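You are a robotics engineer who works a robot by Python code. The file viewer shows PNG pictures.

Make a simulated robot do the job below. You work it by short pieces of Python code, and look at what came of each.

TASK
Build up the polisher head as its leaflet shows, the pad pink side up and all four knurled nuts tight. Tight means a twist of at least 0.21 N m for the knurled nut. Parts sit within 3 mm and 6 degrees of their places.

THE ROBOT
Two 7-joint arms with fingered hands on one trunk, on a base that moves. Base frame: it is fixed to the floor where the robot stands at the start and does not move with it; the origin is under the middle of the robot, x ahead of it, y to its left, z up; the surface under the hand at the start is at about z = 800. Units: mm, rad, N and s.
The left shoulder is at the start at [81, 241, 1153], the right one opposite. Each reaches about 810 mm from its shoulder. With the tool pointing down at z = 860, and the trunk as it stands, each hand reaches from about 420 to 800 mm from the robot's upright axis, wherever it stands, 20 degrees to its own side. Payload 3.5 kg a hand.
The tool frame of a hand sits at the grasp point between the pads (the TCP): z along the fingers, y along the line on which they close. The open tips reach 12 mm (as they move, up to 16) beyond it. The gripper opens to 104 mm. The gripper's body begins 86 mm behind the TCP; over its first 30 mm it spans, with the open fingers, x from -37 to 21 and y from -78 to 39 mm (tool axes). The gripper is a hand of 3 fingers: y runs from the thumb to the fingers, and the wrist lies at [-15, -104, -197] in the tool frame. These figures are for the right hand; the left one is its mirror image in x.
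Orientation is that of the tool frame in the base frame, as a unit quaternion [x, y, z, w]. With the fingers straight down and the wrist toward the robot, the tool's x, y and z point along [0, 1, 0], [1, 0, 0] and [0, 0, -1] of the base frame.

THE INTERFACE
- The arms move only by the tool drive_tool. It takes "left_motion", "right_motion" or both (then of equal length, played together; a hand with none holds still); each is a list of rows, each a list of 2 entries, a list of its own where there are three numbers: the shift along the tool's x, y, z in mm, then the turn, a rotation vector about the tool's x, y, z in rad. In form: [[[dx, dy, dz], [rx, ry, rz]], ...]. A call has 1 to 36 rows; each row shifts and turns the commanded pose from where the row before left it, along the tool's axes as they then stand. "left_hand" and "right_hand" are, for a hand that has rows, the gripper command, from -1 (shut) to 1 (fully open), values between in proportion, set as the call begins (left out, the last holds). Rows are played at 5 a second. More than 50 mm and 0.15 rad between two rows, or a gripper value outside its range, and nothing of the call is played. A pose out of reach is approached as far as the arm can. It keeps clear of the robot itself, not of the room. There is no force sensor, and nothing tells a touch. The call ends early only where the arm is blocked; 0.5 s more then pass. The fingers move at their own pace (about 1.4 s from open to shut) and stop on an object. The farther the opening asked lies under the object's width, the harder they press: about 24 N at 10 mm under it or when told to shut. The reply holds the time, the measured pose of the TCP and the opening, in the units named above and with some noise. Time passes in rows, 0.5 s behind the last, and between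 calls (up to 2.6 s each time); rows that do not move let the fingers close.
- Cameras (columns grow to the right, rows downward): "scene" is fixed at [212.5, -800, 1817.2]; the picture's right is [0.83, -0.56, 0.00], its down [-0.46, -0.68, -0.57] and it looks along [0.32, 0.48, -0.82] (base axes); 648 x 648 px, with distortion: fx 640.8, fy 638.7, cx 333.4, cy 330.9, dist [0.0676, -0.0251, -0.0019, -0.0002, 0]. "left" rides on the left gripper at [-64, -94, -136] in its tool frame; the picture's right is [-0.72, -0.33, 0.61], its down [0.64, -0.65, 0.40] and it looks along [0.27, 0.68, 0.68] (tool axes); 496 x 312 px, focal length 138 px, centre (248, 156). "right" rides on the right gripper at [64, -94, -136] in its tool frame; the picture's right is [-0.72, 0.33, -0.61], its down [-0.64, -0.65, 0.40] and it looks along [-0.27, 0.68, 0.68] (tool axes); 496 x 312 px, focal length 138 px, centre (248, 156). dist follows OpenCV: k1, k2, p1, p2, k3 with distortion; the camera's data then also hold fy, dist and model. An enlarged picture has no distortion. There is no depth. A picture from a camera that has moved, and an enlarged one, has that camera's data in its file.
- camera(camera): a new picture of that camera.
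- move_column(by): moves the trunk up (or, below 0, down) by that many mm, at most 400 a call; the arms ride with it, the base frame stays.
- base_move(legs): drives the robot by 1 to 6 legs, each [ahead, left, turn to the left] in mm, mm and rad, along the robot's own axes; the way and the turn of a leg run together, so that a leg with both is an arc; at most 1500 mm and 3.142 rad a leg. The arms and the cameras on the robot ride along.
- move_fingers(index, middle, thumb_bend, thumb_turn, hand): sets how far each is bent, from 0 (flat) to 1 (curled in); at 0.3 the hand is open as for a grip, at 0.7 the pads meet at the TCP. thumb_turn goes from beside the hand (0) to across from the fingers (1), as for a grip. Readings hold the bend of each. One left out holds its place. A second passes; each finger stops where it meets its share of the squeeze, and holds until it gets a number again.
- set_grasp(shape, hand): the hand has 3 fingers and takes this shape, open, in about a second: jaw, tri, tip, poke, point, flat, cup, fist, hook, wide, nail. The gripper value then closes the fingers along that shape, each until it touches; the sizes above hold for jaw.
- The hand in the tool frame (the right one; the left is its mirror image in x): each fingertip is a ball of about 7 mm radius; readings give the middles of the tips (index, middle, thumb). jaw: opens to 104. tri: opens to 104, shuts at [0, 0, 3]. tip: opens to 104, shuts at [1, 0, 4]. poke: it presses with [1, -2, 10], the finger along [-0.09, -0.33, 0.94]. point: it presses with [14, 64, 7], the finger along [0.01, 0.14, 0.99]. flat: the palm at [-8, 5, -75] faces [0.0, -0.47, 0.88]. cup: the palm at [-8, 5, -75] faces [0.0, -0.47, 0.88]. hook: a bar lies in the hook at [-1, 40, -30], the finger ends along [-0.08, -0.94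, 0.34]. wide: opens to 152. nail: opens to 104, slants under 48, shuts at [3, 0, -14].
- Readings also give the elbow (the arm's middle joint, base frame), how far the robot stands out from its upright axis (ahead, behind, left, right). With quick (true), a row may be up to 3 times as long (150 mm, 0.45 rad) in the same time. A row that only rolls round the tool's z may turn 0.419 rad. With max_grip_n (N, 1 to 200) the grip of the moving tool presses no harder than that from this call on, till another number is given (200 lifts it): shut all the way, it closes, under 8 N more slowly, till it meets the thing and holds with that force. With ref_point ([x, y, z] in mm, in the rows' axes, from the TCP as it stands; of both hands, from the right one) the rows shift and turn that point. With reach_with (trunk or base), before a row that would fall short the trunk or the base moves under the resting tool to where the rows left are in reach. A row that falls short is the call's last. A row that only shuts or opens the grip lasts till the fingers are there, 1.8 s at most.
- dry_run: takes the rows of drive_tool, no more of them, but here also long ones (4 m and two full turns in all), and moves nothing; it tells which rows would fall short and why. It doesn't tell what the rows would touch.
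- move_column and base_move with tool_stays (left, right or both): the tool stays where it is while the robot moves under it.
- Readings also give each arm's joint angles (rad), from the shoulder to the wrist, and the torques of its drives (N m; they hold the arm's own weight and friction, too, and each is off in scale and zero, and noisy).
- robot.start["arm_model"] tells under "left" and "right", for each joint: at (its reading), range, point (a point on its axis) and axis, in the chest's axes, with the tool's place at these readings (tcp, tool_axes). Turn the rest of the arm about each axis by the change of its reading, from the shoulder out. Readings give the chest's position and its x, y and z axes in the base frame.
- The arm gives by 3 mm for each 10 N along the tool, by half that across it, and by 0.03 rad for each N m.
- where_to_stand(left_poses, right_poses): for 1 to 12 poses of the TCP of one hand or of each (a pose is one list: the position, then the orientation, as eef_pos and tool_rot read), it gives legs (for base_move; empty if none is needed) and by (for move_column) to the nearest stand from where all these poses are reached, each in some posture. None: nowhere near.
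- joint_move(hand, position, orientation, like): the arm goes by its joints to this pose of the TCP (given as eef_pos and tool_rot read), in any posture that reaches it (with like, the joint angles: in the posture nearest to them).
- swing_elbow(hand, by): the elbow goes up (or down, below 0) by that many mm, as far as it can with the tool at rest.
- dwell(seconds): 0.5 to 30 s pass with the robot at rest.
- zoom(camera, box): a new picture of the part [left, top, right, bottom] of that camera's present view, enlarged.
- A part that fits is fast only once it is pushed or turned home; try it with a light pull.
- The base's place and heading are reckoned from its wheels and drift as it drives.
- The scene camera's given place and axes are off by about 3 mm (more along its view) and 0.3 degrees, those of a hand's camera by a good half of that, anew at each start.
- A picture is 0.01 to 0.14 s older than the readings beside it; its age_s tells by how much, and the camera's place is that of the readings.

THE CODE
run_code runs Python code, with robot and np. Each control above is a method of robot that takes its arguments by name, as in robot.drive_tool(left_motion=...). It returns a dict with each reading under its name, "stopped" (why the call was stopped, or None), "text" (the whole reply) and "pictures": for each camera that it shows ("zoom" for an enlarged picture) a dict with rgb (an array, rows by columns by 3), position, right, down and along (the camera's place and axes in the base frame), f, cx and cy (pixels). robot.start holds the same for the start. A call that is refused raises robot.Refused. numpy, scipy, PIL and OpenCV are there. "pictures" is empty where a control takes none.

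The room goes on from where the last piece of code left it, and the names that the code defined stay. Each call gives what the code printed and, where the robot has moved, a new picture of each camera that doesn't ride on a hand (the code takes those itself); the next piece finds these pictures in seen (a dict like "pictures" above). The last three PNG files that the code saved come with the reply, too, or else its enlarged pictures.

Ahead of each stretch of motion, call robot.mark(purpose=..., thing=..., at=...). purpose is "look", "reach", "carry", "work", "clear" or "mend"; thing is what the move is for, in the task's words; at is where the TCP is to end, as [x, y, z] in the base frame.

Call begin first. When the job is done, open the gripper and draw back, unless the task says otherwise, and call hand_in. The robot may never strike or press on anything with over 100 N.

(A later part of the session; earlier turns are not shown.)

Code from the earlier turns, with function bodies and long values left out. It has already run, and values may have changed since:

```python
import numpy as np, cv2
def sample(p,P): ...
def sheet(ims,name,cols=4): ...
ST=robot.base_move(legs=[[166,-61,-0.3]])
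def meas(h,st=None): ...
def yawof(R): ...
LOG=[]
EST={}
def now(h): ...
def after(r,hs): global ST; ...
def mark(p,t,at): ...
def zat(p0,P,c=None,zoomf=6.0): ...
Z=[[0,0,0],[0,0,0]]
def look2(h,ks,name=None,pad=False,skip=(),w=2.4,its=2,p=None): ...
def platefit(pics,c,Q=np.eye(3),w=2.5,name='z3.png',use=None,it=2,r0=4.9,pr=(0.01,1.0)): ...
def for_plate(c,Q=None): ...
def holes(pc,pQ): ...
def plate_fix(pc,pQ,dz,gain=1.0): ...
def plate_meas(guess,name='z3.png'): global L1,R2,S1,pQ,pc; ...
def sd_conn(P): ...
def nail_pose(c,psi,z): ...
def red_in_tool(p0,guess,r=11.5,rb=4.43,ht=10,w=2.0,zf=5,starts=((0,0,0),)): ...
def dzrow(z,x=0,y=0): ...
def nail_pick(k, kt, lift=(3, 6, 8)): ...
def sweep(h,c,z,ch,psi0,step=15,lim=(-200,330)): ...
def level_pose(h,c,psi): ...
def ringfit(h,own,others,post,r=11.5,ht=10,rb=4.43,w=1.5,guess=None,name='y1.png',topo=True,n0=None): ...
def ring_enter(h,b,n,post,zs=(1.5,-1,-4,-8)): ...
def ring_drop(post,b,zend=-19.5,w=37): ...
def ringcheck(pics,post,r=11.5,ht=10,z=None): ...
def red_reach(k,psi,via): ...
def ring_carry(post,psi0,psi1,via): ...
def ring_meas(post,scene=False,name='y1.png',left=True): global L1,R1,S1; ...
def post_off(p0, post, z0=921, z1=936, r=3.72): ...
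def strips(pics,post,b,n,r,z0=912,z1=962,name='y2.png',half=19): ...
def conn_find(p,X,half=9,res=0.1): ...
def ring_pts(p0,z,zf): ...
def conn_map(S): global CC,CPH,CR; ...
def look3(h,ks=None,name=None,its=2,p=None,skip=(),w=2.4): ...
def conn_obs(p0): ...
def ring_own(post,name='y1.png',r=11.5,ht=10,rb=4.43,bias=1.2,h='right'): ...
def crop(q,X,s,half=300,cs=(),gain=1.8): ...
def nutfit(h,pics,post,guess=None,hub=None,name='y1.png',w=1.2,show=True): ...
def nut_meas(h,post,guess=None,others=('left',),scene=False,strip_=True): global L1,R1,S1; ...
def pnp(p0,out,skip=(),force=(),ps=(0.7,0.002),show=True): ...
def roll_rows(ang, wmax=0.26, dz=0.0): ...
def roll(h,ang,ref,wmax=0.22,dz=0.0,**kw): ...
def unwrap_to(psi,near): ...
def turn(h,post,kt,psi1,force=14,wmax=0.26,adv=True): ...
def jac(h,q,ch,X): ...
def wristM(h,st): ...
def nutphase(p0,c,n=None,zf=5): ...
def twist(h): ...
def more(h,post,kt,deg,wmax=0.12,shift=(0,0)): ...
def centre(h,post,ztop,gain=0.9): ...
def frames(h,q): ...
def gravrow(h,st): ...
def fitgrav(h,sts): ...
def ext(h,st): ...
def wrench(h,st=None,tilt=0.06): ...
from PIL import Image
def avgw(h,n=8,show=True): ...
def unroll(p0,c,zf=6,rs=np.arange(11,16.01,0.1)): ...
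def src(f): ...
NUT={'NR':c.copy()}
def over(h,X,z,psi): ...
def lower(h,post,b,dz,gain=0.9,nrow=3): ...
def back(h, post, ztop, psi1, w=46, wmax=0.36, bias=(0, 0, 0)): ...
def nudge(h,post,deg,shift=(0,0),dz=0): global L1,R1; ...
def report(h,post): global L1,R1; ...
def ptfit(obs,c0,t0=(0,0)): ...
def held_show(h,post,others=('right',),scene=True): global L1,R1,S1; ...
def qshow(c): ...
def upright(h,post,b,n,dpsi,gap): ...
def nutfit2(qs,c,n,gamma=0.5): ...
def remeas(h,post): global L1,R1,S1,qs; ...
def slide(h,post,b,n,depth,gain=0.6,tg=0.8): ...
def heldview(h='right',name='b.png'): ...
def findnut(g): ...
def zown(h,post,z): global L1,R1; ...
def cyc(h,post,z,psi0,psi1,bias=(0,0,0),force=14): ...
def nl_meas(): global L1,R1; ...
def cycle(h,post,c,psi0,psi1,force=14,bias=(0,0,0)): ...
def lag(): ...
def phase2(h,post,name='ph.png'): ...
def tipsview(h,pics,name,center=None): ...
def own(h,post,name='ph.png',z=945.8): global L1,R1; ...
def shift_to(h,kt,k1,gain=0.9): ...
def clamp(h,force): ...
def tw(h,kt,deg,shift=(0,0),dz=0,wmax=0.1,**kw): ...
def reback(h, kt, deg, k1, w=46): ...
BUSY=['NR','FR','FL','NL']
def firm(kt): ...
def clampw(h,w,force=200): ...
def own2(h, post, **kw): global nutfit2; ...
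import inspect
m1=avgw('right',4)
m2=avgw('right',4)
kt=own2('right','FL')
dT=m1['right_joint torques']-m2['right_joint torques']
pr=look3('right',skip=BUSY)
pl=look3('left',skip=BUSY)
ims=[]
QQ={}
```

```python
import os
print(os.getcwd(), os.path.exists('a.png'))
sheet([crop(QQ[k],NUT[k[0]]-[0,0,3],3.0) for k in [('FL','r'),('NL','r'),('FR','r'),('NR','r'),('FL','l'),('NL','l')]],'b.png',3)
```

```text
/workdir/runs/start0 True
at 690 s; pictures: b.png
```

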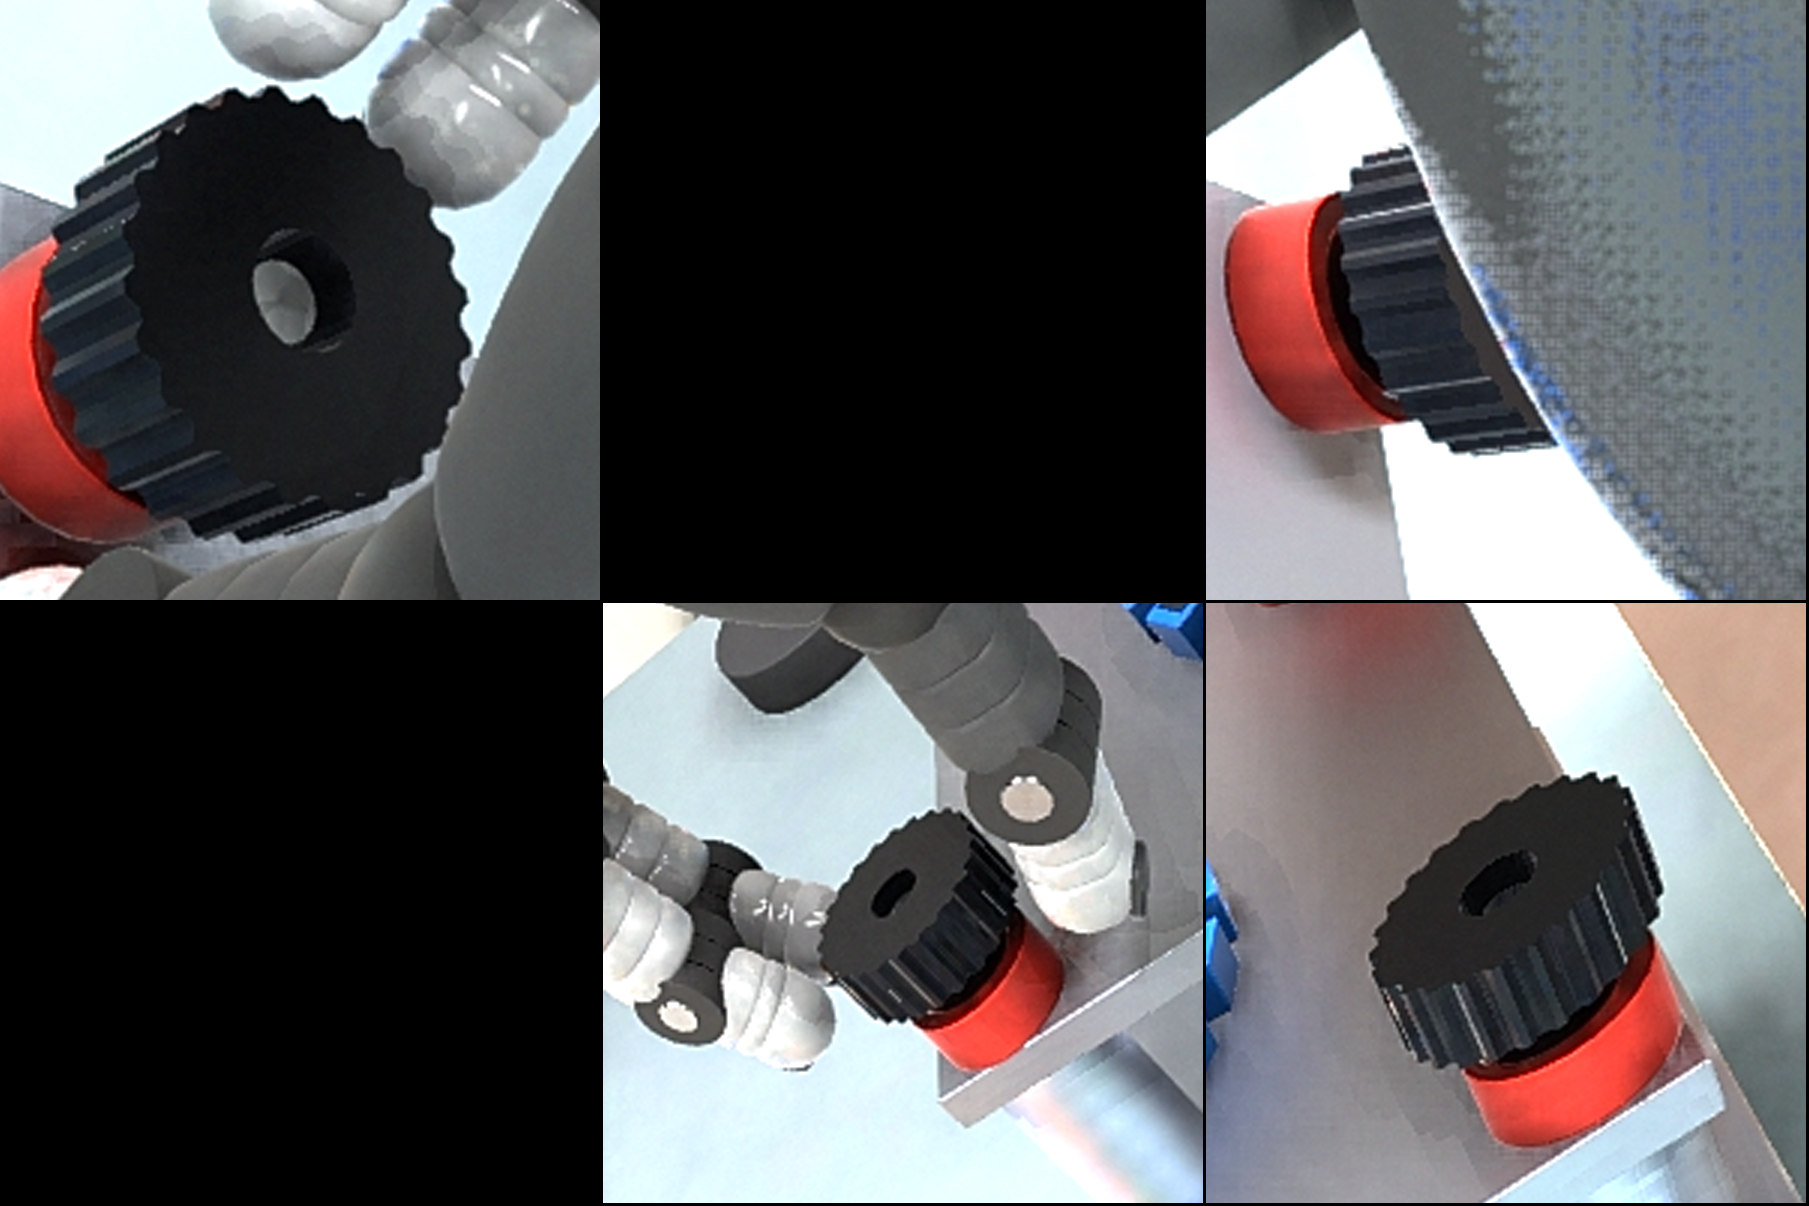

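```python
def prof(q,post,ang0=0,half=25):
    # vertical profile along the near side of the nut and spacer
    c=NUT[post].copy(); cc,n,e=nutfit2([q],c,np.array([0,0,1.])); d=cc-q['position']
    # keep the xy of the post in the viewing direction, so that only heights matter
    u=-d[:2]/np.linalg.norm(d[:2]); s=np.linalg.norm((c-q['position'])[:2])/np.linalg.norm(d[:2]); cc=q['position']+d*s
    zs=np.arange(2,-34,-0.05); out=[]
    for a in np.radians(np.linspace(-half,half,41)):
        v=np.array([u[0]*np.cos(a)-u[1]*np.sin(a),u[0]*np.sin(a)+u[1]*np.cos(a),0])
        out.append(sample(q,cc+12.0*v+zs[:,None]*np.array([0,0,1.])))
    return zs,np.array(out),cc
import matplotlib
matplotlib.use('Agg')
import matplotlib.pyplot as plt
fig,ax=plt.subplots(2,1,figsize=(12,8))
for k,cl in ((('FL','l'),'r'),(('NL','l'),'b')):
    zs,O,cc=prof(QQ[k],k[0]); print(k,cc.round(2)); M=O.mean(0); ax[0].plot(zs,M[:,0],cl); ax[1].plot(zs,M[:,1],cl)
for a_ in ax: a_.grid(); a_.set_xticks(np.arange(-34,3,2))
fig.savefig('c.png')
```

```text
Traceback (most recent call last):
  File "code315", line 11, in <module>
    import matplotlib
ModuleNotFoundError: No module named 'matplotlib'
at 690 s; pictures: none, as the robot has not moved
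```

```python
I=np.full((900,1450,3),255,np.uint8); strips=[]
for z_ in range(-34,3,2):
    x=int((2-z_)/0.05*2); cv2.line(I,(x,0),(x,900),(220,220,220),1); cv2.putText(I,str(z_),(x,15),0,0.5,(0,0,0),1)
for j,(k,cl) in enumerate(((('FL','l'),(255,0,0)),(('NL','l'),(0,0,255)))):
    zs,O,cc=prof(QQ[k],k[0]); print(k,cc.round(2)); M=O.mean(0)
    for ch,y0 in ((0,330),(1,620)):
        pts=np.c_[np.arange(len(zs))*2,y0-M[:,ch]*1.2].astype(np.int32); cv2.polylines(I,[pts],False,cl,1)
    S=cv2.resize(np.clip(255*(O/255.)**0.6,0,255).astype(np.uint8),None,fx=2,fy=3); I[640+j*128:640+j*128+S.shape[0],:S.shape[1]]=S
Image.fromarray(I).save('c.png')
```

```text
('FL', 'l') [ 617.82 -214.87  945.1 ]
('NL', 'l') [ 464.98 -167.47  945.52]
at 690 s; pictures: c.png
```

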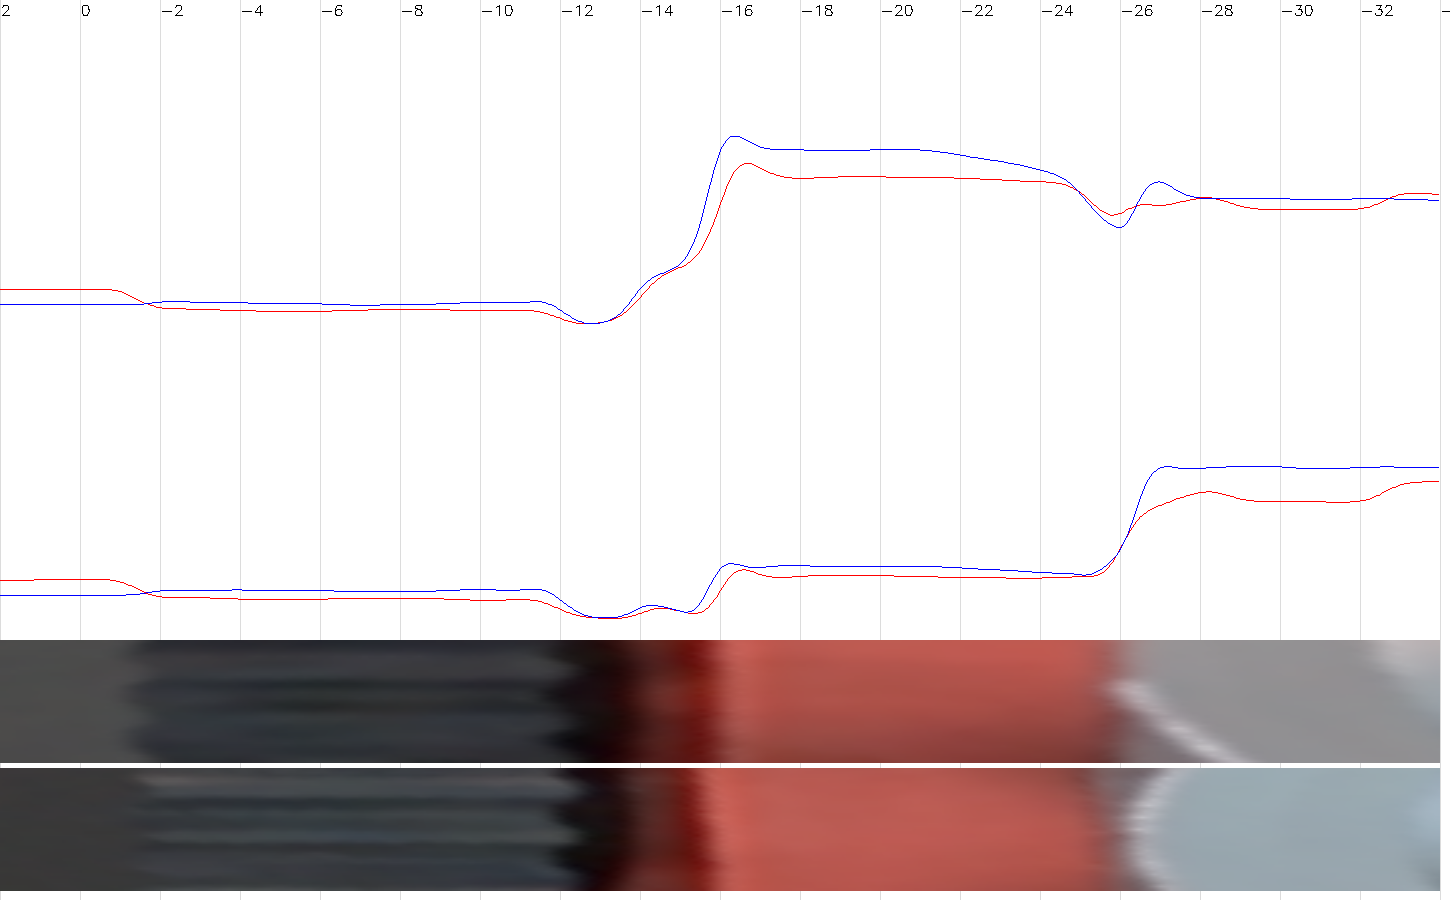

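```python
K1=np.array([-1.3,0.5,-3.0])
reback('right',kt,137,K1,w=44)
kt=own2('right','FL')
m0=avgw('right',3)
```

```text
right tcp [ 616.1 -215.3  942.4] read [ 617.2 -215.9  941.3] yaw 100.2
 t 694.0 cmd 100 yaw 100.20 read 99.64 kt [-1.8  2.5 -3.4] w [ 0.25 -0.81 -1.24  0.06] phase -1.2 (0.17) radial [27.2 27.9 32.9] thumb [  0.2 -30.3   3.6] width 40.5
mean [20.63 -1.07  5.79  0.79  0.68  0.06  0.13] sd [0.18 0.26 0.11 0.13 0.02 0.04 0.03]
T each [0.06, -0.01, -0.01]
w [ 0.18 -0.66 -1.03 -0.   -0.    0.02] e [ 0.7   0.39 -0.17 -0.01  0.01 -0.02  0.02]
at 695 s; pictures: scene, ph.png
```

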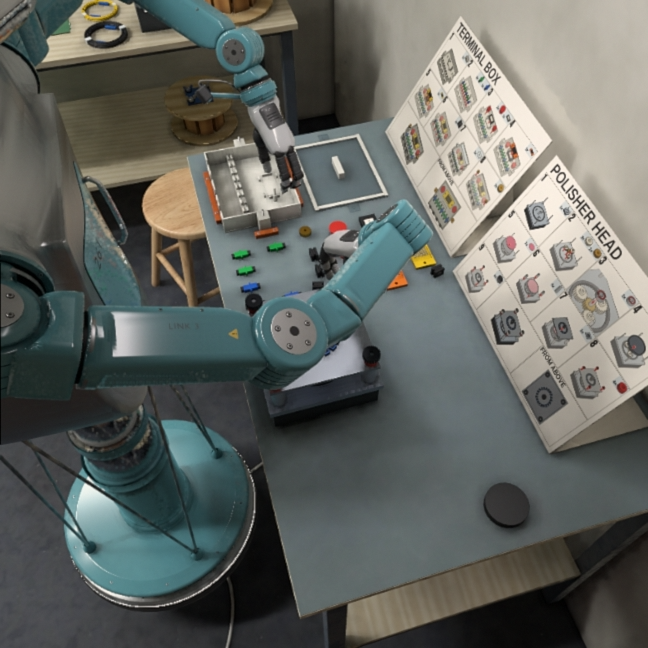

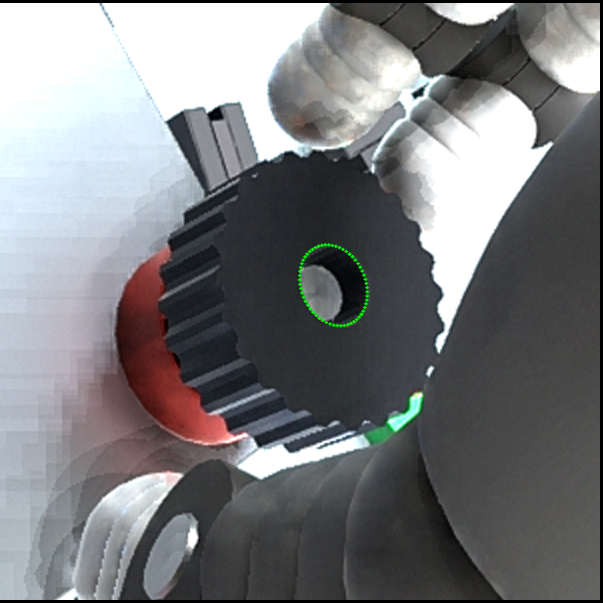

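```python
d=0.9*(kt-np.array([-1.3,0.5,-3.2])); mark('work','knurled nut',now('right')[0]+now('right')[1]@d)
r=robot.drive_tool(right_motion=[dzrow(d[2],d[0],d[1]),Z],right_hand=-1+2*21/104,max_grip_n=16); after(r,0); EST.pop('right',None)
kt=own2('right','FL',name='ph0.png')
clamp('right',16)
kt=own2('right','FL',name='ph1.png'); print(ST['right_fingertips'],ST['right_bend'])
```

```text
right tcp [ 615.  -213.5  943.7] read [ 614.3 -215.5  943. ] yaw 100.5
 t 696.3 cmd 100 yaw 100.51 read 99.87 kt [-3.1  1.4 -2.1] w [-1.32  0.57 -0.13 -0.02] phase 0.5 (0.19) radial [19.3 17.9 23.1] thumb [  1.8 -21.1   3.2] width 22.7
right tcp [ 615.4 -212.7  947.3] read [ 615.3 -213.6  946.6] yaw 100.5
 t 699.1 cmd 100 yaw 100.51 read 99.87 kt [-0.8 -3.9  1.5] w [-4.32  1.21  9.42 -0.04] phase 5.3 (0.05) radial [18.4 19.7 13.6] thumb [  6.3 -15.5   2.9] width 17.0
[[5.7, 13.3, 3.2], [-10.9, 13.0, 3.8], [6.3, -15.5, 2.9]] [0.67, 0.66, 0.64, 0.99]
at 701 s; pictures: scene, ph0.png, ph1.png
```

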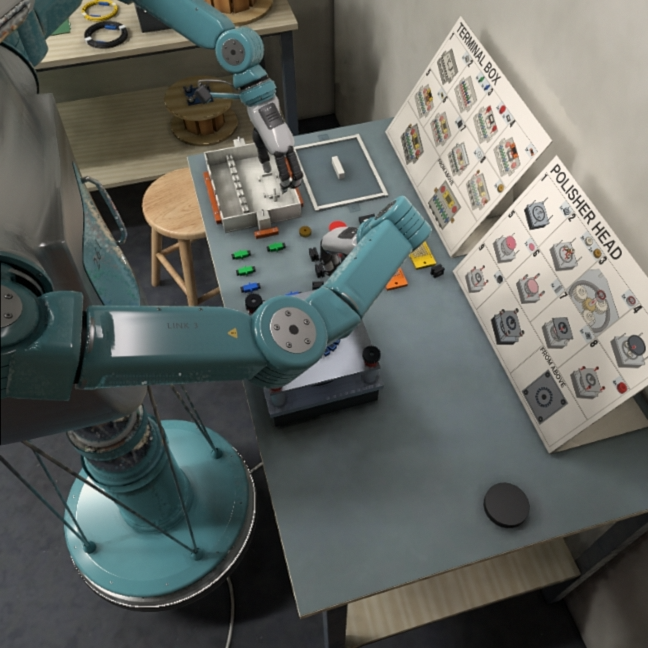

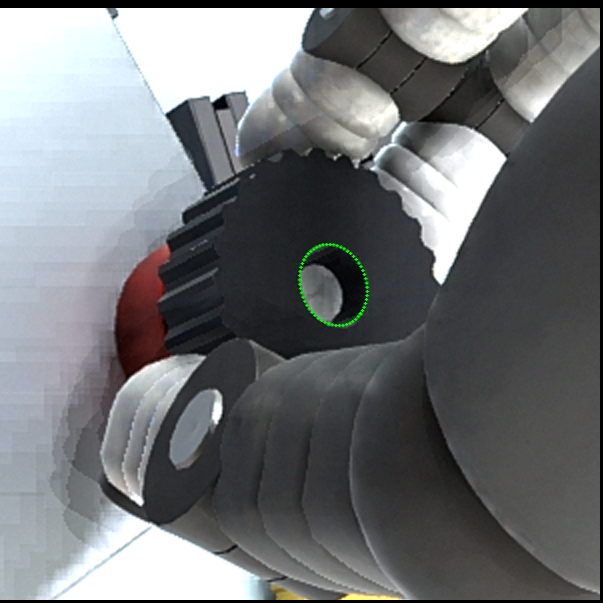

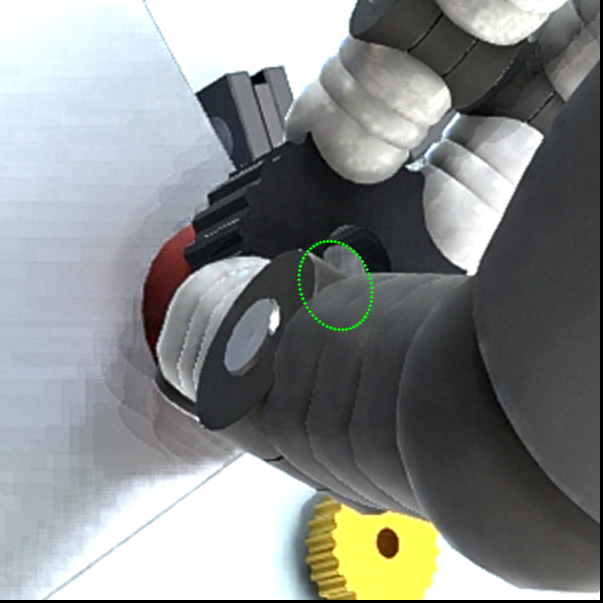

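```python
mark('mend','knurled nut',now('right')[0]+[0,0,-5])
d=np.array([-3.1,1.4,-2.1])-np.array([-1.0,0.7,-4.3])
r=robot.drive_tool(right_motion=[Z,Z,dzrow(0.85*d[2],0.8*d[0],0.8*d[1])],right_hand=-1+2*32/104,max_grip_n=200); after(r,0); EST.pop('right',None)
kt=own2('right','FL',name='ph0.png'); print(ST['right_fingertips'],ST['right_bend'])
```

```text
right tcp [ 617.7 -213.   940.3] read [ 617.7 -214.   939.4] yaw 100.6
 t 702.7 cmd 100 yaw 100.56 read 99.87 kt [ 0.   0.4 -5.5] w [ 0.03 -0.56 -1.34 -0.07] phase 0.9 (0.18) radial [23.7 25.  24.2] thumb [  1.  -23.7   3.2] width 33.0
[[6.4, 23.3, 4.3], [-11.0, 22.9, 4.7], [1.0, -23.7, 3.2]] [0.58, 0.58, 0.58, 1.0]
at 703 s; pictures: scene, ph0.png
```

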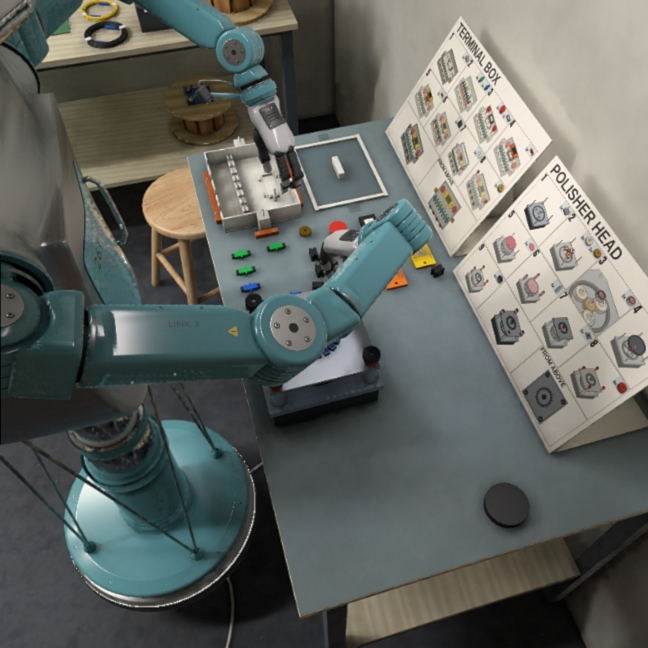

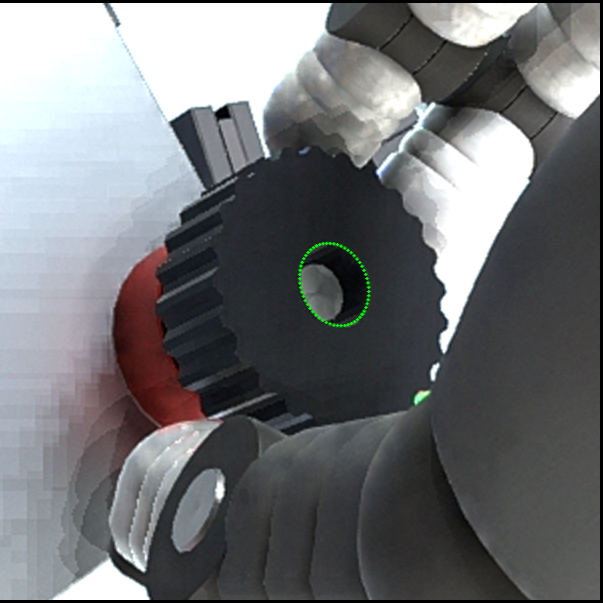

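```python
clampw('right',16)
kt=own2('right','FL',name='ph0.png'); m=avgw('right',3); print(ST['right_fingertips'],ST['right_bend'],ST['right_gripper_width'])
```

```text
[[7.9, 16.0, 3.5], [-11.9, 9.7, 2.4], [-3.7, -12.4, 1.1]] [0.64, 0.69, 0.63, 1.0]
right tcp [ 618.7 -213.3  944.4] read [ 621.7 -216.5  944.3] yaw 100.2
 t 704.0 cmd 100 yaw 100.16 read 99.76 kt [ 0.4  0.  -1.4] w [ 6.31  4.3  10.07 -0.08] phase -0.3 (0.19) radial [17.7 15.6 13.1] thumb [ -3.7 -12.4   1.1] width 18.0
mean [16.48 -0.33  3.06  0.05  0.19 -0.84  0.23] sd [0.23 0.09 0.21 0.1  0.04 0.02 0.04]
T each [0.0, 0.04, 0.09]
w [ 3.85 -1.03  4.66 -0.   -0.    0.05] e [-2.76  1.39 -2.48 -0.9  -0.5  -0.85  0.12]
[[6.5, 16.2, 3.8], [-10.5, 14.8, 3.7], [-3.8, -19.8, 4.6]] [0.62, 0.64, 0.65, 1.0] 13.7
at 710 s; pictures: scene, ph0.png
```

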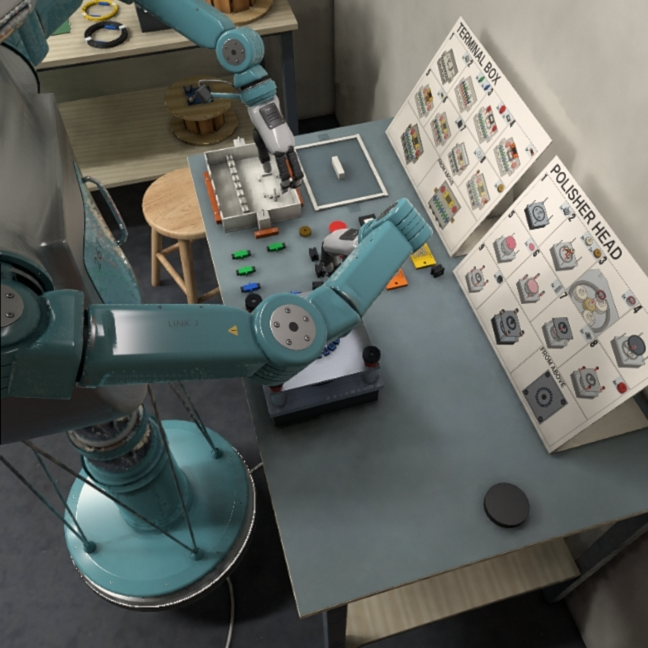

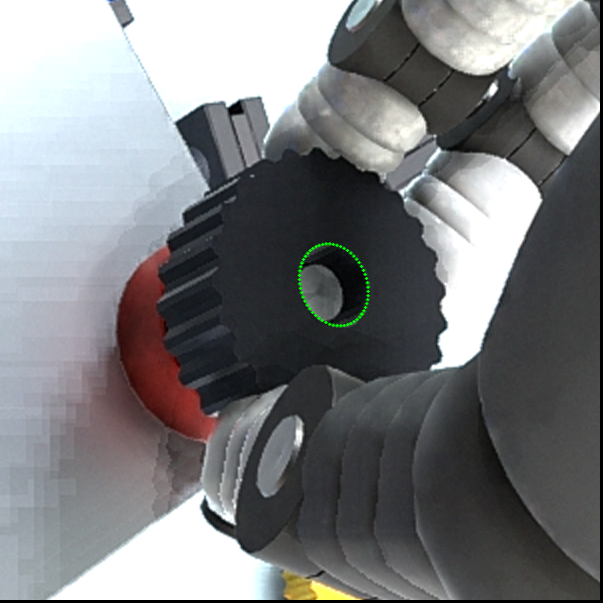

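```python
r=robot.camera(camera='right'); print([k for k in r.keys()]); print(r['text'][:1500])
for i in range(8):
    r=robot.dwell(seconds=0.5); after(r,0); print(ST['clock'],ST['right_fingertips'],ST['right_bend'],ST['right_gripper_width'],wrench('right')[0][[0,1,2,5]].round(2))
```

```text
['stopped', 'text', 'taken', 'pictures']
taken
713.4 [[6.5, 16.2, 3.8], [-10.5, 14.8, 3.7], [-3.8, -19.8, 4.6]] [0.62, 0.64, 0.65, 1.0] 13.7 [ 3.83 -0.99  4.01  0.08]
714.0 [[6.5, 16.2, 3.8], [-10.5, 14.8, 3.7], [-3.8, -19.8, 4.6]] [0.62, 0.64, 0.65, 1.0] 13.7 [ 3.97 -1.11  4.21  0.08]
714.6 [[6.5, 16.2, 3.8], [-10.5, 14.8, 3.7], [-3.8, -19.8, 4.6]] [0.62, 0.64, 0.65, 1.0] 13.7 [ 3.88 -1.13  4.25  0.08]
715.2 [[6.5, 16.2, 3.8], [-10.5, 14.8, 3.7], [-3.8, -19.8, 4.6]] [0.62, 0.64, 0.65, 1.0] 13.7 [ 3.97 -1.08  4.1   0.06]
715.8 [[6.5, 16.2, 3.8], [-10.5, 14.8, 3.7], [-3.8, -19.8, 4.6]] [0.62, 0.64, 0.65, 1.0] 13.7 [ 3.99 -0.97  4.33  0.08]
716.4 [[6.5, 16.2, 3.8], [-10.5, 14.8, 3.7], [-3.8, -19.8, 4.6]] [0.62, 0.64, 0.65, 1.0] 13.7 [ 3.95 -1.17  4.18  0.06]
717.0 [[6.5, 16.2, 3.8], [-10.5, 14.8, 3.7], [-3.8, -19.8, 4.6]] [0.62, 0.64, 0.65, 1.0] 13.7 [ 4.19 -1.08  4.27  0.09]
717.6 [[6.5, 16.2, 3.8], [-10.5, 14.8, 3.7], [-3.8, -19.8, 4.6]] [0.62, 0.64, 0.65, 1.0] 13.7 [ 3.82 -1.12  4.14  0.04]
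at 718 s; pictures: scene
```

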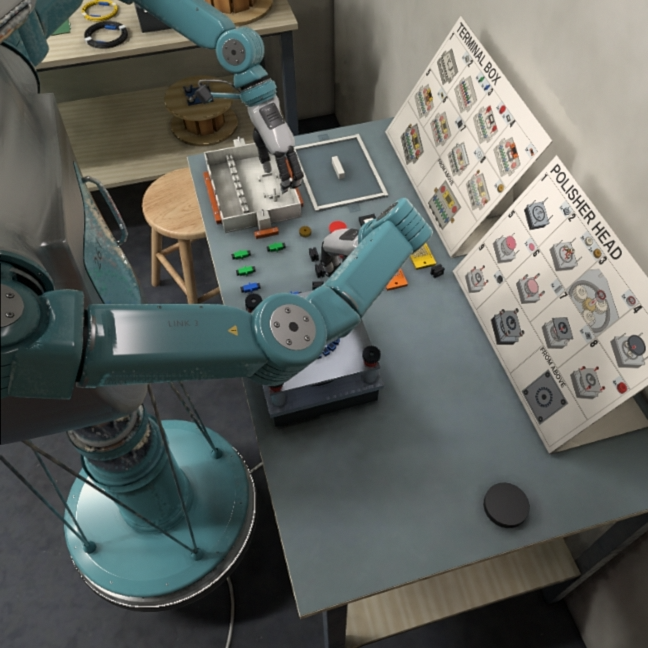

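```python
kt=own2('right','FL',name='ph0.png')
for i in range(2):
    tw('right',kt,10,shift=(-0.5,0),wmax=0.06)
    kt=own2('right','FL',name='ph%d.png'%(i+1))
    print(ST['right_fingertips'],ST['right_gripper_width'],ST['right_bend'])
    if wrench('right')[0][2]>12: break
```

```text
right tcp [ 618.2 -212.9  941.8] read [ 618.2 -214.   941.9] yaw 100.6
 t 717.6 cmd 100 yaw 100.60 read 99.98 kt [ 0.2  0.2 -4. ] w [ 3.82 -1.12  4.14  0.04] phase -0.4 (0.21) radial [17.2 18.1 20.4] thumb [ -3.8 -19.8   4.6] width 13.7
right tcp [ 618.5 -213.9  943.5] read [ 617.7 -216.   943.9] yaw 90.4
 t 723.5 cmd 90 yaw 90.36 read 89.77 kt [ 0.6  0.9 -2.3] w [-1.19  3.19  8.78  0.05] phase -2.1 (0.17) radial [16.1 18.4 18.7] thumb [ -2.8 -17.5   3.8] width 13.5
[[7.0, 15.6, 4.8], [-12.3, 14.0, 4.6], [-2.8, -17.5, 3.8]] 13.5 [0.62, 0.65, 0.65, 1.0]
right tcp [ 616.5 -213.8  943.7] read [ 617.1 -215.3  944. ] yaw 80.5
 t 726.5 cmd 80 yaw 80.52 read 79.79 kt [-1.1  1.1 -2.1] w [-6.62  4.46  9.07  0.01] phase -1.0 (0.18) radial [16.3 17.1 18.8] thumb [ -0.4 -17.7   4.5] width 13.6
[[7.2, 15.1, 3.8], [-12.3, 14.0, 4.6], [-0.4, -17.7, 4.5]] 13.6 [0.63, 0.64, 0.64, 1.0]
at 728 s; pictures: scene, ph0.png, ph1.png, ph2.png
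```

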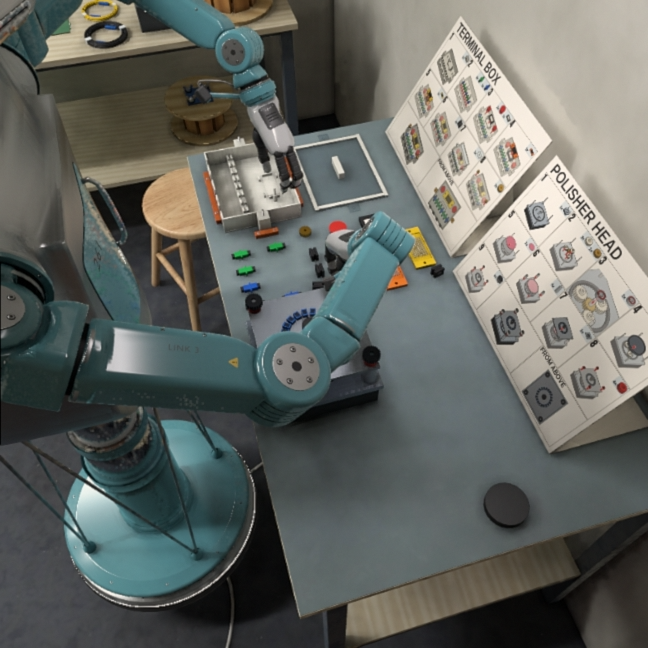

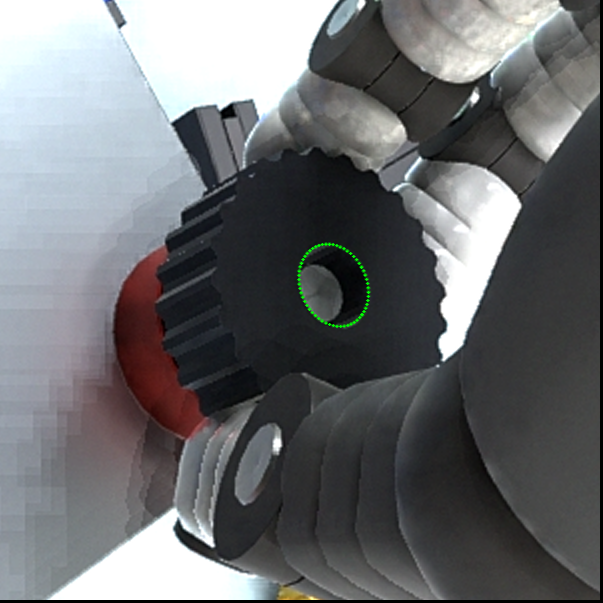

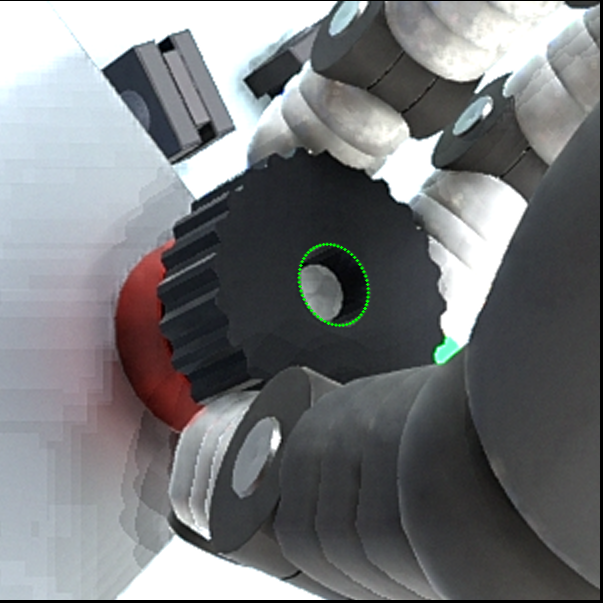

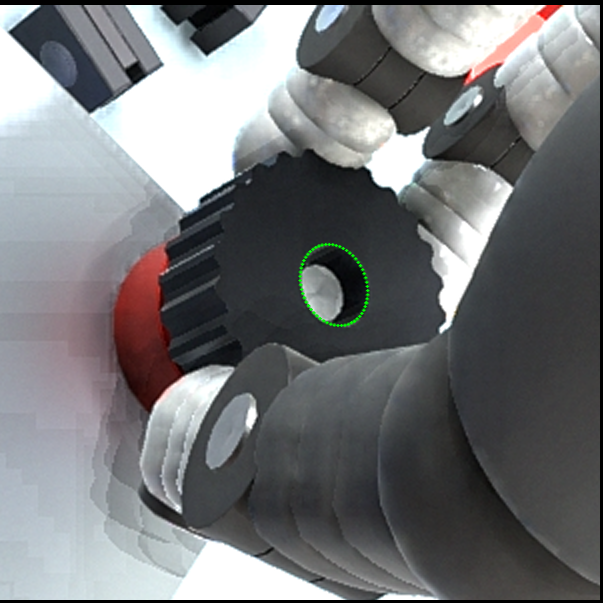

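```python
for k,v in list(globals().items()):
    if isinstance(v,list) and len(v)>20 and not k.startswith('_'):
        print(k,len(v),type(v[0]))
print(list(ST.keys()))
print({k:v for k,v in ST.items() if 'right' in k})
```

```text
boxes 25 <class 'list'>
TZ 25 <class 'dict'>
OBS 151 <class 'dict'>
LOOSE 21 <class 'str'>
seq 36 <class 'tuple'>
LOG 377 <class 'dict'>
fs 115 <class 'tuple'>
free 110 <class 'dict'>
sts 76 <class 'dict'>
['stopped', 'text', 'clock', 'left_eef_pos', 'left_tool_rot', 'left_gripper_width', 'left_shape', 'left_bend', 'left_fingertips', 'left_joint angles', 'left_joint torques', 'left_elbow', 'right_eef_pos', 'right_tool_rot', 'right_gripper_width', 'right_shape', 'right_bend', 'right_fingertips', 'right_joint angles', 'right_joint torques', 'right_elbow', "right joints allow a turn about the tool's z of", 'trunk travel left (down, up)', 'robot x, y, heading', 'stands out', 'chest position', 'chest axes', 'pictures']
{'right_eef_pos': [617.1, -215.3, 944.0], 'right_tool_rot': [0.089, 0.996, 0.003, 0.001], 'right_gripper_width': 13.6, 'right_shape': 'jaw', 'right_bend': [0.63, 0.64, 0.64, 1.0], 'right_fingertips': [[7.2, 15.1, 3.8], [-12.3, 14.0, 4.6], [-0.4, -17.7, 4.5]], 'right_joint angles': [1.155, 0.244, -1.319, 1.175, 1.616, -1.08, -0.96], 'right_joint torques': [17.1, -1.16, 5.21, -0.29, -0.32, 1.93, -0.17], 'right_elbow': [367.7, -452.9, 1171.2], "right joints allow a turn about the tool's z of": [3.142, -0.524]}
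at 728 s; pictures: none, as the robot has not moved
```

```python
print(LOG[0]['clock'],LOG[-1]['clock'])
for s in LOG:
    for h in ('right','left'):
        P=np.array(s[h+'_eef_pos'])
        for post in NUT:
            if np.linalg.norm(P[:2]-NUT[post][:2])<9 and P[2]<952 and s[h+'_gripper_width']<30:
                if h=='right' and s['clock']<660:
                    w=wrench(h,s)[0]; t=np.array(s[h+'_fingertips'])
                    print('%.0f'%s['clock'],h[0],post,s[h+'_shape'],'z%.1f'%P[2],'psi%.0f'%yawof(meas(h,s)[1]),'w%.1f'%s[h+'_gripper_width'],'gap%.1f'%((t[0,1]+t[1,1])/2-t[2,1]-15),t.ravel().tolist(),w[[0,1,2,5]].round(2).tolist())
```

```text
NR jaw z943.8 psi128 w18.0 gap19.3 [5.5, 18.5, 3.4, -11.5, 14.9, 3.8, 0.4, -17.6, 3.5] [5.8, -4.62, -5.52, 0.25]
347 r NR jaw z943.9 psi128 w17.9 gap19.3 [5.5, 18.5, 3.4, -11.5, 14.9, 3.8, 0.4, -17.6, 3.5] [6.01, -4.51, -5.61, 0.21]
348 r NR jaw z943.8 psi128 w17.9 gap18.9 [6.1, 17.7, 4.2, -11.5, 14.9, 3.8, 0.4, -17.6, 3.5] [6.1, -4.43, -5.0, 0.22]
348 r NR jaw z943.8 psi128 w17.9 gap18.9 [6.1, 17.7, 4.2, -11.5, 14.9, 3.8, 0.4, -17.6, 3.5] [6.1, -4.26, -5.36, 0.12]
349 r NR jaw z943.8 psi128 w17.9 gap18.9 [6.1, 17.7, 4.2, -11.5, 14.9, 3.8, 0.4, -17.6, 3.5] [6.12, -4.43, -5.44, 0.12]
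350 r NR jaw z943.8 psi128 w18.5 gap18.9 [6.1, 17.7, 4.2, -11.5, 14.9, 3.8, 0.4, -17.6, 3.5] [5.94, -4.53, -5.48, 0.12]
350 r NR jaw z943.8 psi128 w18.5 gap18.9 [6.1, 17.7, 4.2, -11.5, 14.9, 3.8, 0.4, -17.6, 3.5] [6.04, -4.86, -5.93, 0.08]
350 r NR jaw z943.8 psi128 w18.2 gap18.9 [6.1, 17.7, 4.2, -11.5, 14.9, 3.8, 0.4, -17.6, 3.5] [5.6, -4.58, -5.59, 0.09]
351 r NR jaw z943.9 psi128 w18.1 gap18.5 [6.1, 17.7, 4.2, -11.5, 14.9, 3.8, -0.2, -17.2, 3.0] [5.34, -4.71, -5.58, 0.05]
363 r FR jaw z948.7 psi148 w18.3 gap20.4 [5.8, 18.7, 3.9, -11.6, 14.3, 5.1, -0.5, -18.9, 2.5] [0.7, -0.02, 2.26, -0.13]
366 r FR jaw z948.9 psi-45 w18.4 gap19.6 [5.8, 18.7, 3.9, -11.3, 13.8, 3.8, 0.8, -18.4, 2.4] [-0.4, -1.68, 2.35, -0.08]
375 r FR jaw z945.1 psi-45 w20.5 gap19.2 [7.1, 16.2, 4.5, -11.1, 17.3, 3.1, 1.3, -17.5, 1.7] [-1.8, -2.8, 1.48, 0.05]
384 r FR jaw z945.5 psi-45 w21.0 gap18.4 [7.0, 14.0, 2.8, -11.1, 17.1, 3.3, 1.5, -17.8, 1.4] [-1.42, -2.51, -0.42, 0.01]
393 r FR jaw z945.2 psi-47 w20.3 gap19.6 [6.5, 17.3, 3.7, -10.9, 14.0, 2.8, 1.0, -19.0, 1.2] [-0.88, -2.52, -0.65, -0.03]
402 r FR jaw z946.4 psi-47 w19.6 gap19.1 [6.2, 17.9, 3.8, -11.6, 16.1, 4.4, 0.0, -17.1, 2.4] [-1.26, -6.83, -3.55, 0.03]
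411 r FR jaw z944.3 psi-5 w16.5 gap18.5 [4.2, 15.8, 4.3, -10.7, 14.7, 3.8, -0.4, -18.3, 2.0] [1.72, -5.03, -0.38, 0.25]
413 r FR jaw z944.5 psi-27 w16.6 gap18.8 [5.5, 17.0, 4.3, -11.0, 15.1, 4.4, -2.2, -17.7, 2.2] [-3.13, -9.56, -1.99, 0.15]
413 r FR jaw z944.5 psi-27 w16.6 gap18.8 [5.5, 17.0, 4.3, -11.0, 15.1, 4.4, -2.2, -17.7, 2.2] [-3.39, -10.33, -2.83, 0.17]
414 r FR jaw z944.6 psi-27 w16.6 gap19.0 [5.5, 17.0, 4.3, -11.0, 15.1, 4.4, -0.5, -17.9, 2.0] [-3.2, -10.31, -3.07, 0.17]
414 r FR jaw z944.6 psi-33 w16.1 gap19.6 [4.8, 16.1, 3.8, -11.0, 15.1, 4.4, -2.9, -19.0, 3.1] [3.5, -2.34, -0.05, 0.37]
415 r FR jaw z944.4 psi-42 w16.1 gap19.6 [4.8, 16.1, 3.8, -11.0, 15.1, 4.4, -2.9, -19.0, 3.1] [2.46, -1.95, 2.07, 0.31]
416 r FR jaw z944.4 psi-42 w16.4 gap19.6 [4.8, 16.1, 3.8, -11.0, 15.1, 4.4, -2.9, -19.0, 3.1] [2.58, -2.15, 1.79, 0.35]
416 r FR jaw z944.4 psi-42 w16.4 gap19.6 [4.8, 16.1, 3.8, -11.0, 15.1, 4.4, -2.9, -19.0, 3.1] [2.81, -2.29, 2.06, 0.35]
418 r FR jaw z945.4 psi-53 w12.5 gap5.5 [0.7, 9.9, 3.1, -10.7, 10.9, 2.5, 9.2, -10.1, 0.9] [-6.75, -7.19, -1.7, 0.0]
418 r FR jaw z943.7 psi-53 w11.3 gap4.5 [6.2, 9.9, 3.1, -12.1, 11.5, 2.9, 10.0, -8.8, 0.5] [-5.68, -5.79, -2.23, -0.08]
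419 r FR jaw z943.7 psi-53 w11.3 gap4.6 [6.2, 9.9, 3.1, -11.9, 11.7, 3.2, 10.0, -8.8, 0.5] [-5.94, -5.73, -2.4, -0.13]
424 r FR jaw z942.4 psi-15 w21.0 gap20.3 [6.4, 17.9, 4.0, -12.5, 15.3, 2.6, 0.1, -18.7, 2.9] [-1.36, 0.56, -2.92, 0.04]
425 r FR jaw z943.3 psi-24 w17.9 gap18.2 [7.4, 16.8, 4.3, -11.0, 14.1, 2.3, -2.5, -17.8, 3.0] [-3.08, 2.52, -3.43, 0.14]
425 r FR jaw z943.4 psi-25 w17.7 gap18.0 [7.4, 16.8, 4.3, -10.8, 13.6, 4.1, -2.5, -17.8, 3.0] [-3.39, 0.61, -4.6, 0.13]
426 r FR jaw z943.3 psi-25 w17.8 gap19.1 [7.4, 16.8, 4.3, -10.9, 15.1, 2.6, -1.9, -18.2, 3.7] [-1.05, 1.05, -3.9, 0.12]
428 r FR jaw z942.1 psi-35 w17.8 gap17.4 [5.0, 17.2, 3.1, -10.4, 12.9, 3.1, -2.7, -17.3, 2.6] [0.76, 2.59, -3.25, 0.22]
428 r FR jaw z942.0 psi-35 w17.9 gap18.0 [5.0, 17.2, 3.1, -10.4, 12.9, 3.1, -0.5, -17.9, 2.7] [1.27, 2.49, -3.91, 0.3]
429 r FR jaw z941.9 psi-35 w17.8 gap18.0 [5.0, 17.2, 3.1, -10.4, 12.9, 3.1, -0.5, -17.9, 2.7] [1.53, 2.72, -3.47, 0.29]
530 r NL jaw z946.3 psi-160 w16.8 gap14.9 [6.2, 14.9, 2.5, -11.5, 10.6, 2.6, 0.4, -17.1, 3.0] [-2.11, 1.97, 4.25, 0.05]
534 r NL jaw z947.1 psi3 w15.2 gap14.1 [5.7, 15.8, 3.9, -11.5, 10.6, 2.6, 1.0, -15.9, 3.2] [1.2, 1.72, 2.23, -0.02]
543 r NL jaw z945.2 psi2 w17.9 gap19.7 [6.6, 15.5, 4.3, -11.0, 16.3, 3.9, 1.3, -18.8, 3.2] [-2.2, -3.83, -3.63, 0.04]
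552 r NL jaw z945.5 psi3 w21.1 gap19.6 [5.4, 19.2, 4.8, -11.3, 16.2, 4.3, -0.5, -16.9, 1.9] [1.16, -3.06, -2.23, 0.11]
561 r NL jaw z946.0 psi3 w18.5 gap19.5 [5.6, 16.0, 5.4, -11.3, 16.9, 4.0, 0.3, -18.1, 2.1] [-3.96, -3.09, -2.8, 0.0]
570 r NL jaw z944.1 psi3 w20.2 gap20.2 [5.9, 18.9, 3.9, -10.5, 15.5, 4.6, 0.5, -18.0, 3.1] [-1.08, -3.33, -1.68, 0.08]
579 r NL jaw z948.2 psi75 w9.1 gap3.9 [7.4, 13.2, 4.6, -10.8, 9.7, 3.9, -10.7, -7.4, -1.3] [2.96, 5.01, 18.58, 0.15]
587 r NL jaw z944.1 psi115 w17.0 gap11.3 [6.7, 13.1, 2.6, -10.6, 10.5, 2.4, 3.5, -14.5, 1.4] [-6.01, 5.55, 5.81, 0.09]
592 r NL jaw z942.7 psi135 w15.5 gap12.1 [5.5, 14.3, 4.1, -10.5, 11.0, 2.1, -2.0, -14.5, 2.2] [5.62, -2.34, 3.09, 0.03]
594 r NL jaw z941.7 psi110 w13.6 gap13.5 [6.3, 14.4, 5.6, -10.5, 11.0, 2.1, -2.6, -15.8, 2.9] [2.77, -2.04, 1.57, 0.05]
597 r NL jaw z942.1 psi75 w12.3 gap15.3 [6.5, 14.9, 4.6, -11.5, 12.0, 3.8, -0.2, -16.9, 2.9] [1.02, -1.59, 5.35, -0.1]
599 r NL jaw z941.9 psi40 w10.8 gap15.9 [6.2, 12.9, 4.8, -10.7, 11.5, 5.0, -2.1, -18.7, 3.3] [2.56, 2.44, -0.44, 0.15]
600 r NL jaw z942.0 psi27 w10.8 gap15.9 [6.2, 12.9, 4.8, -11.5, 11.6, 5.0, -1.8, -18.7, 3.3] [-2.15, -2.17, -2.15, 0.11]
601 r NL jaw z942.0 psi27 w10.8 gap15.9 [6.2, 12.9, 4.8, -11.5, 11.6, 5.0, -1.8, -18.7, 3.3] [-2.5, -1.96, -0.81, 0.1]
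601 r NL jaw z941.8 psi27 w10.8 gap13.7 [6.2, 12.9, 4.8, -11.2, 10.2, 4.6, -1.1, -17.1, 2.8] [-1.75, -0.16, 1.56, -0.08]
602 r NL jaw z941.8 psi27 w10.8 gap13.7 [6.2, 12.9, 4.8, -11.2, 10.2, 4.6, -1.1, -17.1, 2.8] [-1.89, -0.56, 1.09, 0.01]
609 r NL jaw z943.5 psi70 w19.3 gap19.8 [7.7, 17.4, 3.8, -10.9, 15.1, 2.8, -0.5, -18.5, 4.0] [-0.13, 3.35, -1.78, 0.02]
610 r NL jaw z944.0 psi58 w18.2 gap18.5 [7.1, 15.2, 4.3, -10.0, 14.5, 3.1, -2.8, -18.6, 3.6] [-2.22, 0.71, -0.72, 0.22]
611 r NL jaw z943.9 psi46 w18.2 gap19.1 [7.4, 16.2, 4.1, -10.0, 14.5, 3.1, -2.8, -18.8, 3.2] [0.67, 2.16, -0.62, 0.28]
612 r NL jaw z944.7 psi35 w16.5 gap13.0 [6.0, 12.4, 3.3, -11.7, 11.9, 3.1, -0.1, -15.8, 1.9] [2.96, 2.78, 0.83, 0.27]
617 r NL jaw z943.3 psi60 w21.3 gap19.5 [5.4, 16.5, 3.7, -10.8, 16.7, 3.8, 0.1, -17.9, 3.1] [-0.47, -2.69, -0.97, 0.08]
618 r NL jaw z943.6 psi44 w16.3 gap13.6 [6.3, 13.1, 3.0, -11.3, 14.0, 3.3, -1.7, -15.1, 2.0] [-4.48, 1.6, -3.26, 0.24]
623 r NL jaw z944.7 psi66 w22.5 gap18.0 [6.1, 16.0, 2.8, -11.2, 14.6, 3.5, 0.3, -17.7, 2.1] [-1.31, 0.2, -0.18, -0.02]
624 r NL jaw z944.4 psi42 w14.8 gap9.9 [7.9, 9.9, 3.4, -9.7, 10.5, 3.1, -2.0, -14.7, 1.8] [-4.63, 2.22, 1.02, 0.05]
631 r FL jaw z948.2 psi61 w9.3 gap14.5 [7.0, 12.0, 5.1, -11.1, 8.0, 4.7, 1.6, -19.5, 4.1] [-0.38, 1.36, 8.55, -0.09]
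636 r FL jaw z945.8 psi61 w11.5 gap12.1 [6.3, 12.3, 3.9, -11.7, 9.6, 4.6, 1.1, -16.2, 3.2] [-1.46, 0.68, 7.89, -0.12]
642 r FL jaw z947.9 psi74 w7.6 gap16.7 [6.9, 11.1, 4.4, -10.7, 12.0, 4.7, 1.8, -20.1, 4.5] [-3.06, -5.18, 11.33, -0.13]
652 r FL jaw z946.0 psi75 w20.8 gap15.8 [6.0, 14.0, 3.5, -11.1, 15.0, 3.2, 2.0, -16.3, 1.6] [-2.6, -0.8, 2.49, -0.08]
654 r FL jaw z943.2 psi61 w18.7 gap21.5 [5.9, 18.2, 4.3, -12.1, 17.5, 4.4, 0.0, -18.6, 2.5] [-2.26, -0.12, 2.72, -0.05]
655 r FL jaw z943.4 psi61 w18.5 gap21.4 [5.9, 18.2, 4.3, -12.1, 17.5, 4.4, 0.9, -18.5, 3.4] [-1.41, -0.99, 2.47, -0.05]
656 r FL jaw z943.4 psi61 w18.5 gap21.4 [5.9, 18.2, 4.3, -12.1, 17.5, 4.4, 0.9, -18.5, 3.4] [-1.32, -0.11, 3.36, -0.09]
656 r FL jaw z943.3 psi61 w18.5 gap21.4 [5.9, 18.2, 4.3, -12.1, 17.5, 4.4, 0.9, -18.5, 3.4] [-0.98, -0.79, 2.37, -0.05]
657 r FL jaw z943.4 psi61 w18.5 gap21.4 [5.9, 18.2, 4.3, -12.1, 17.5, 4.4, 0.9, -18.5, 3.4] [-1.33, 0.03, 3.37, -0.07]
659 r FL jaw z942.7 psi47 w18.3 gap21.3 [6.4, 17.7, 2.5, -11.1, 16.4, 4.2, -0.3, -19.3, 4.2] [1.8, -1.44, 1.39, 0.04]
at 728 s; pictures: none, as the robot has not moved
```

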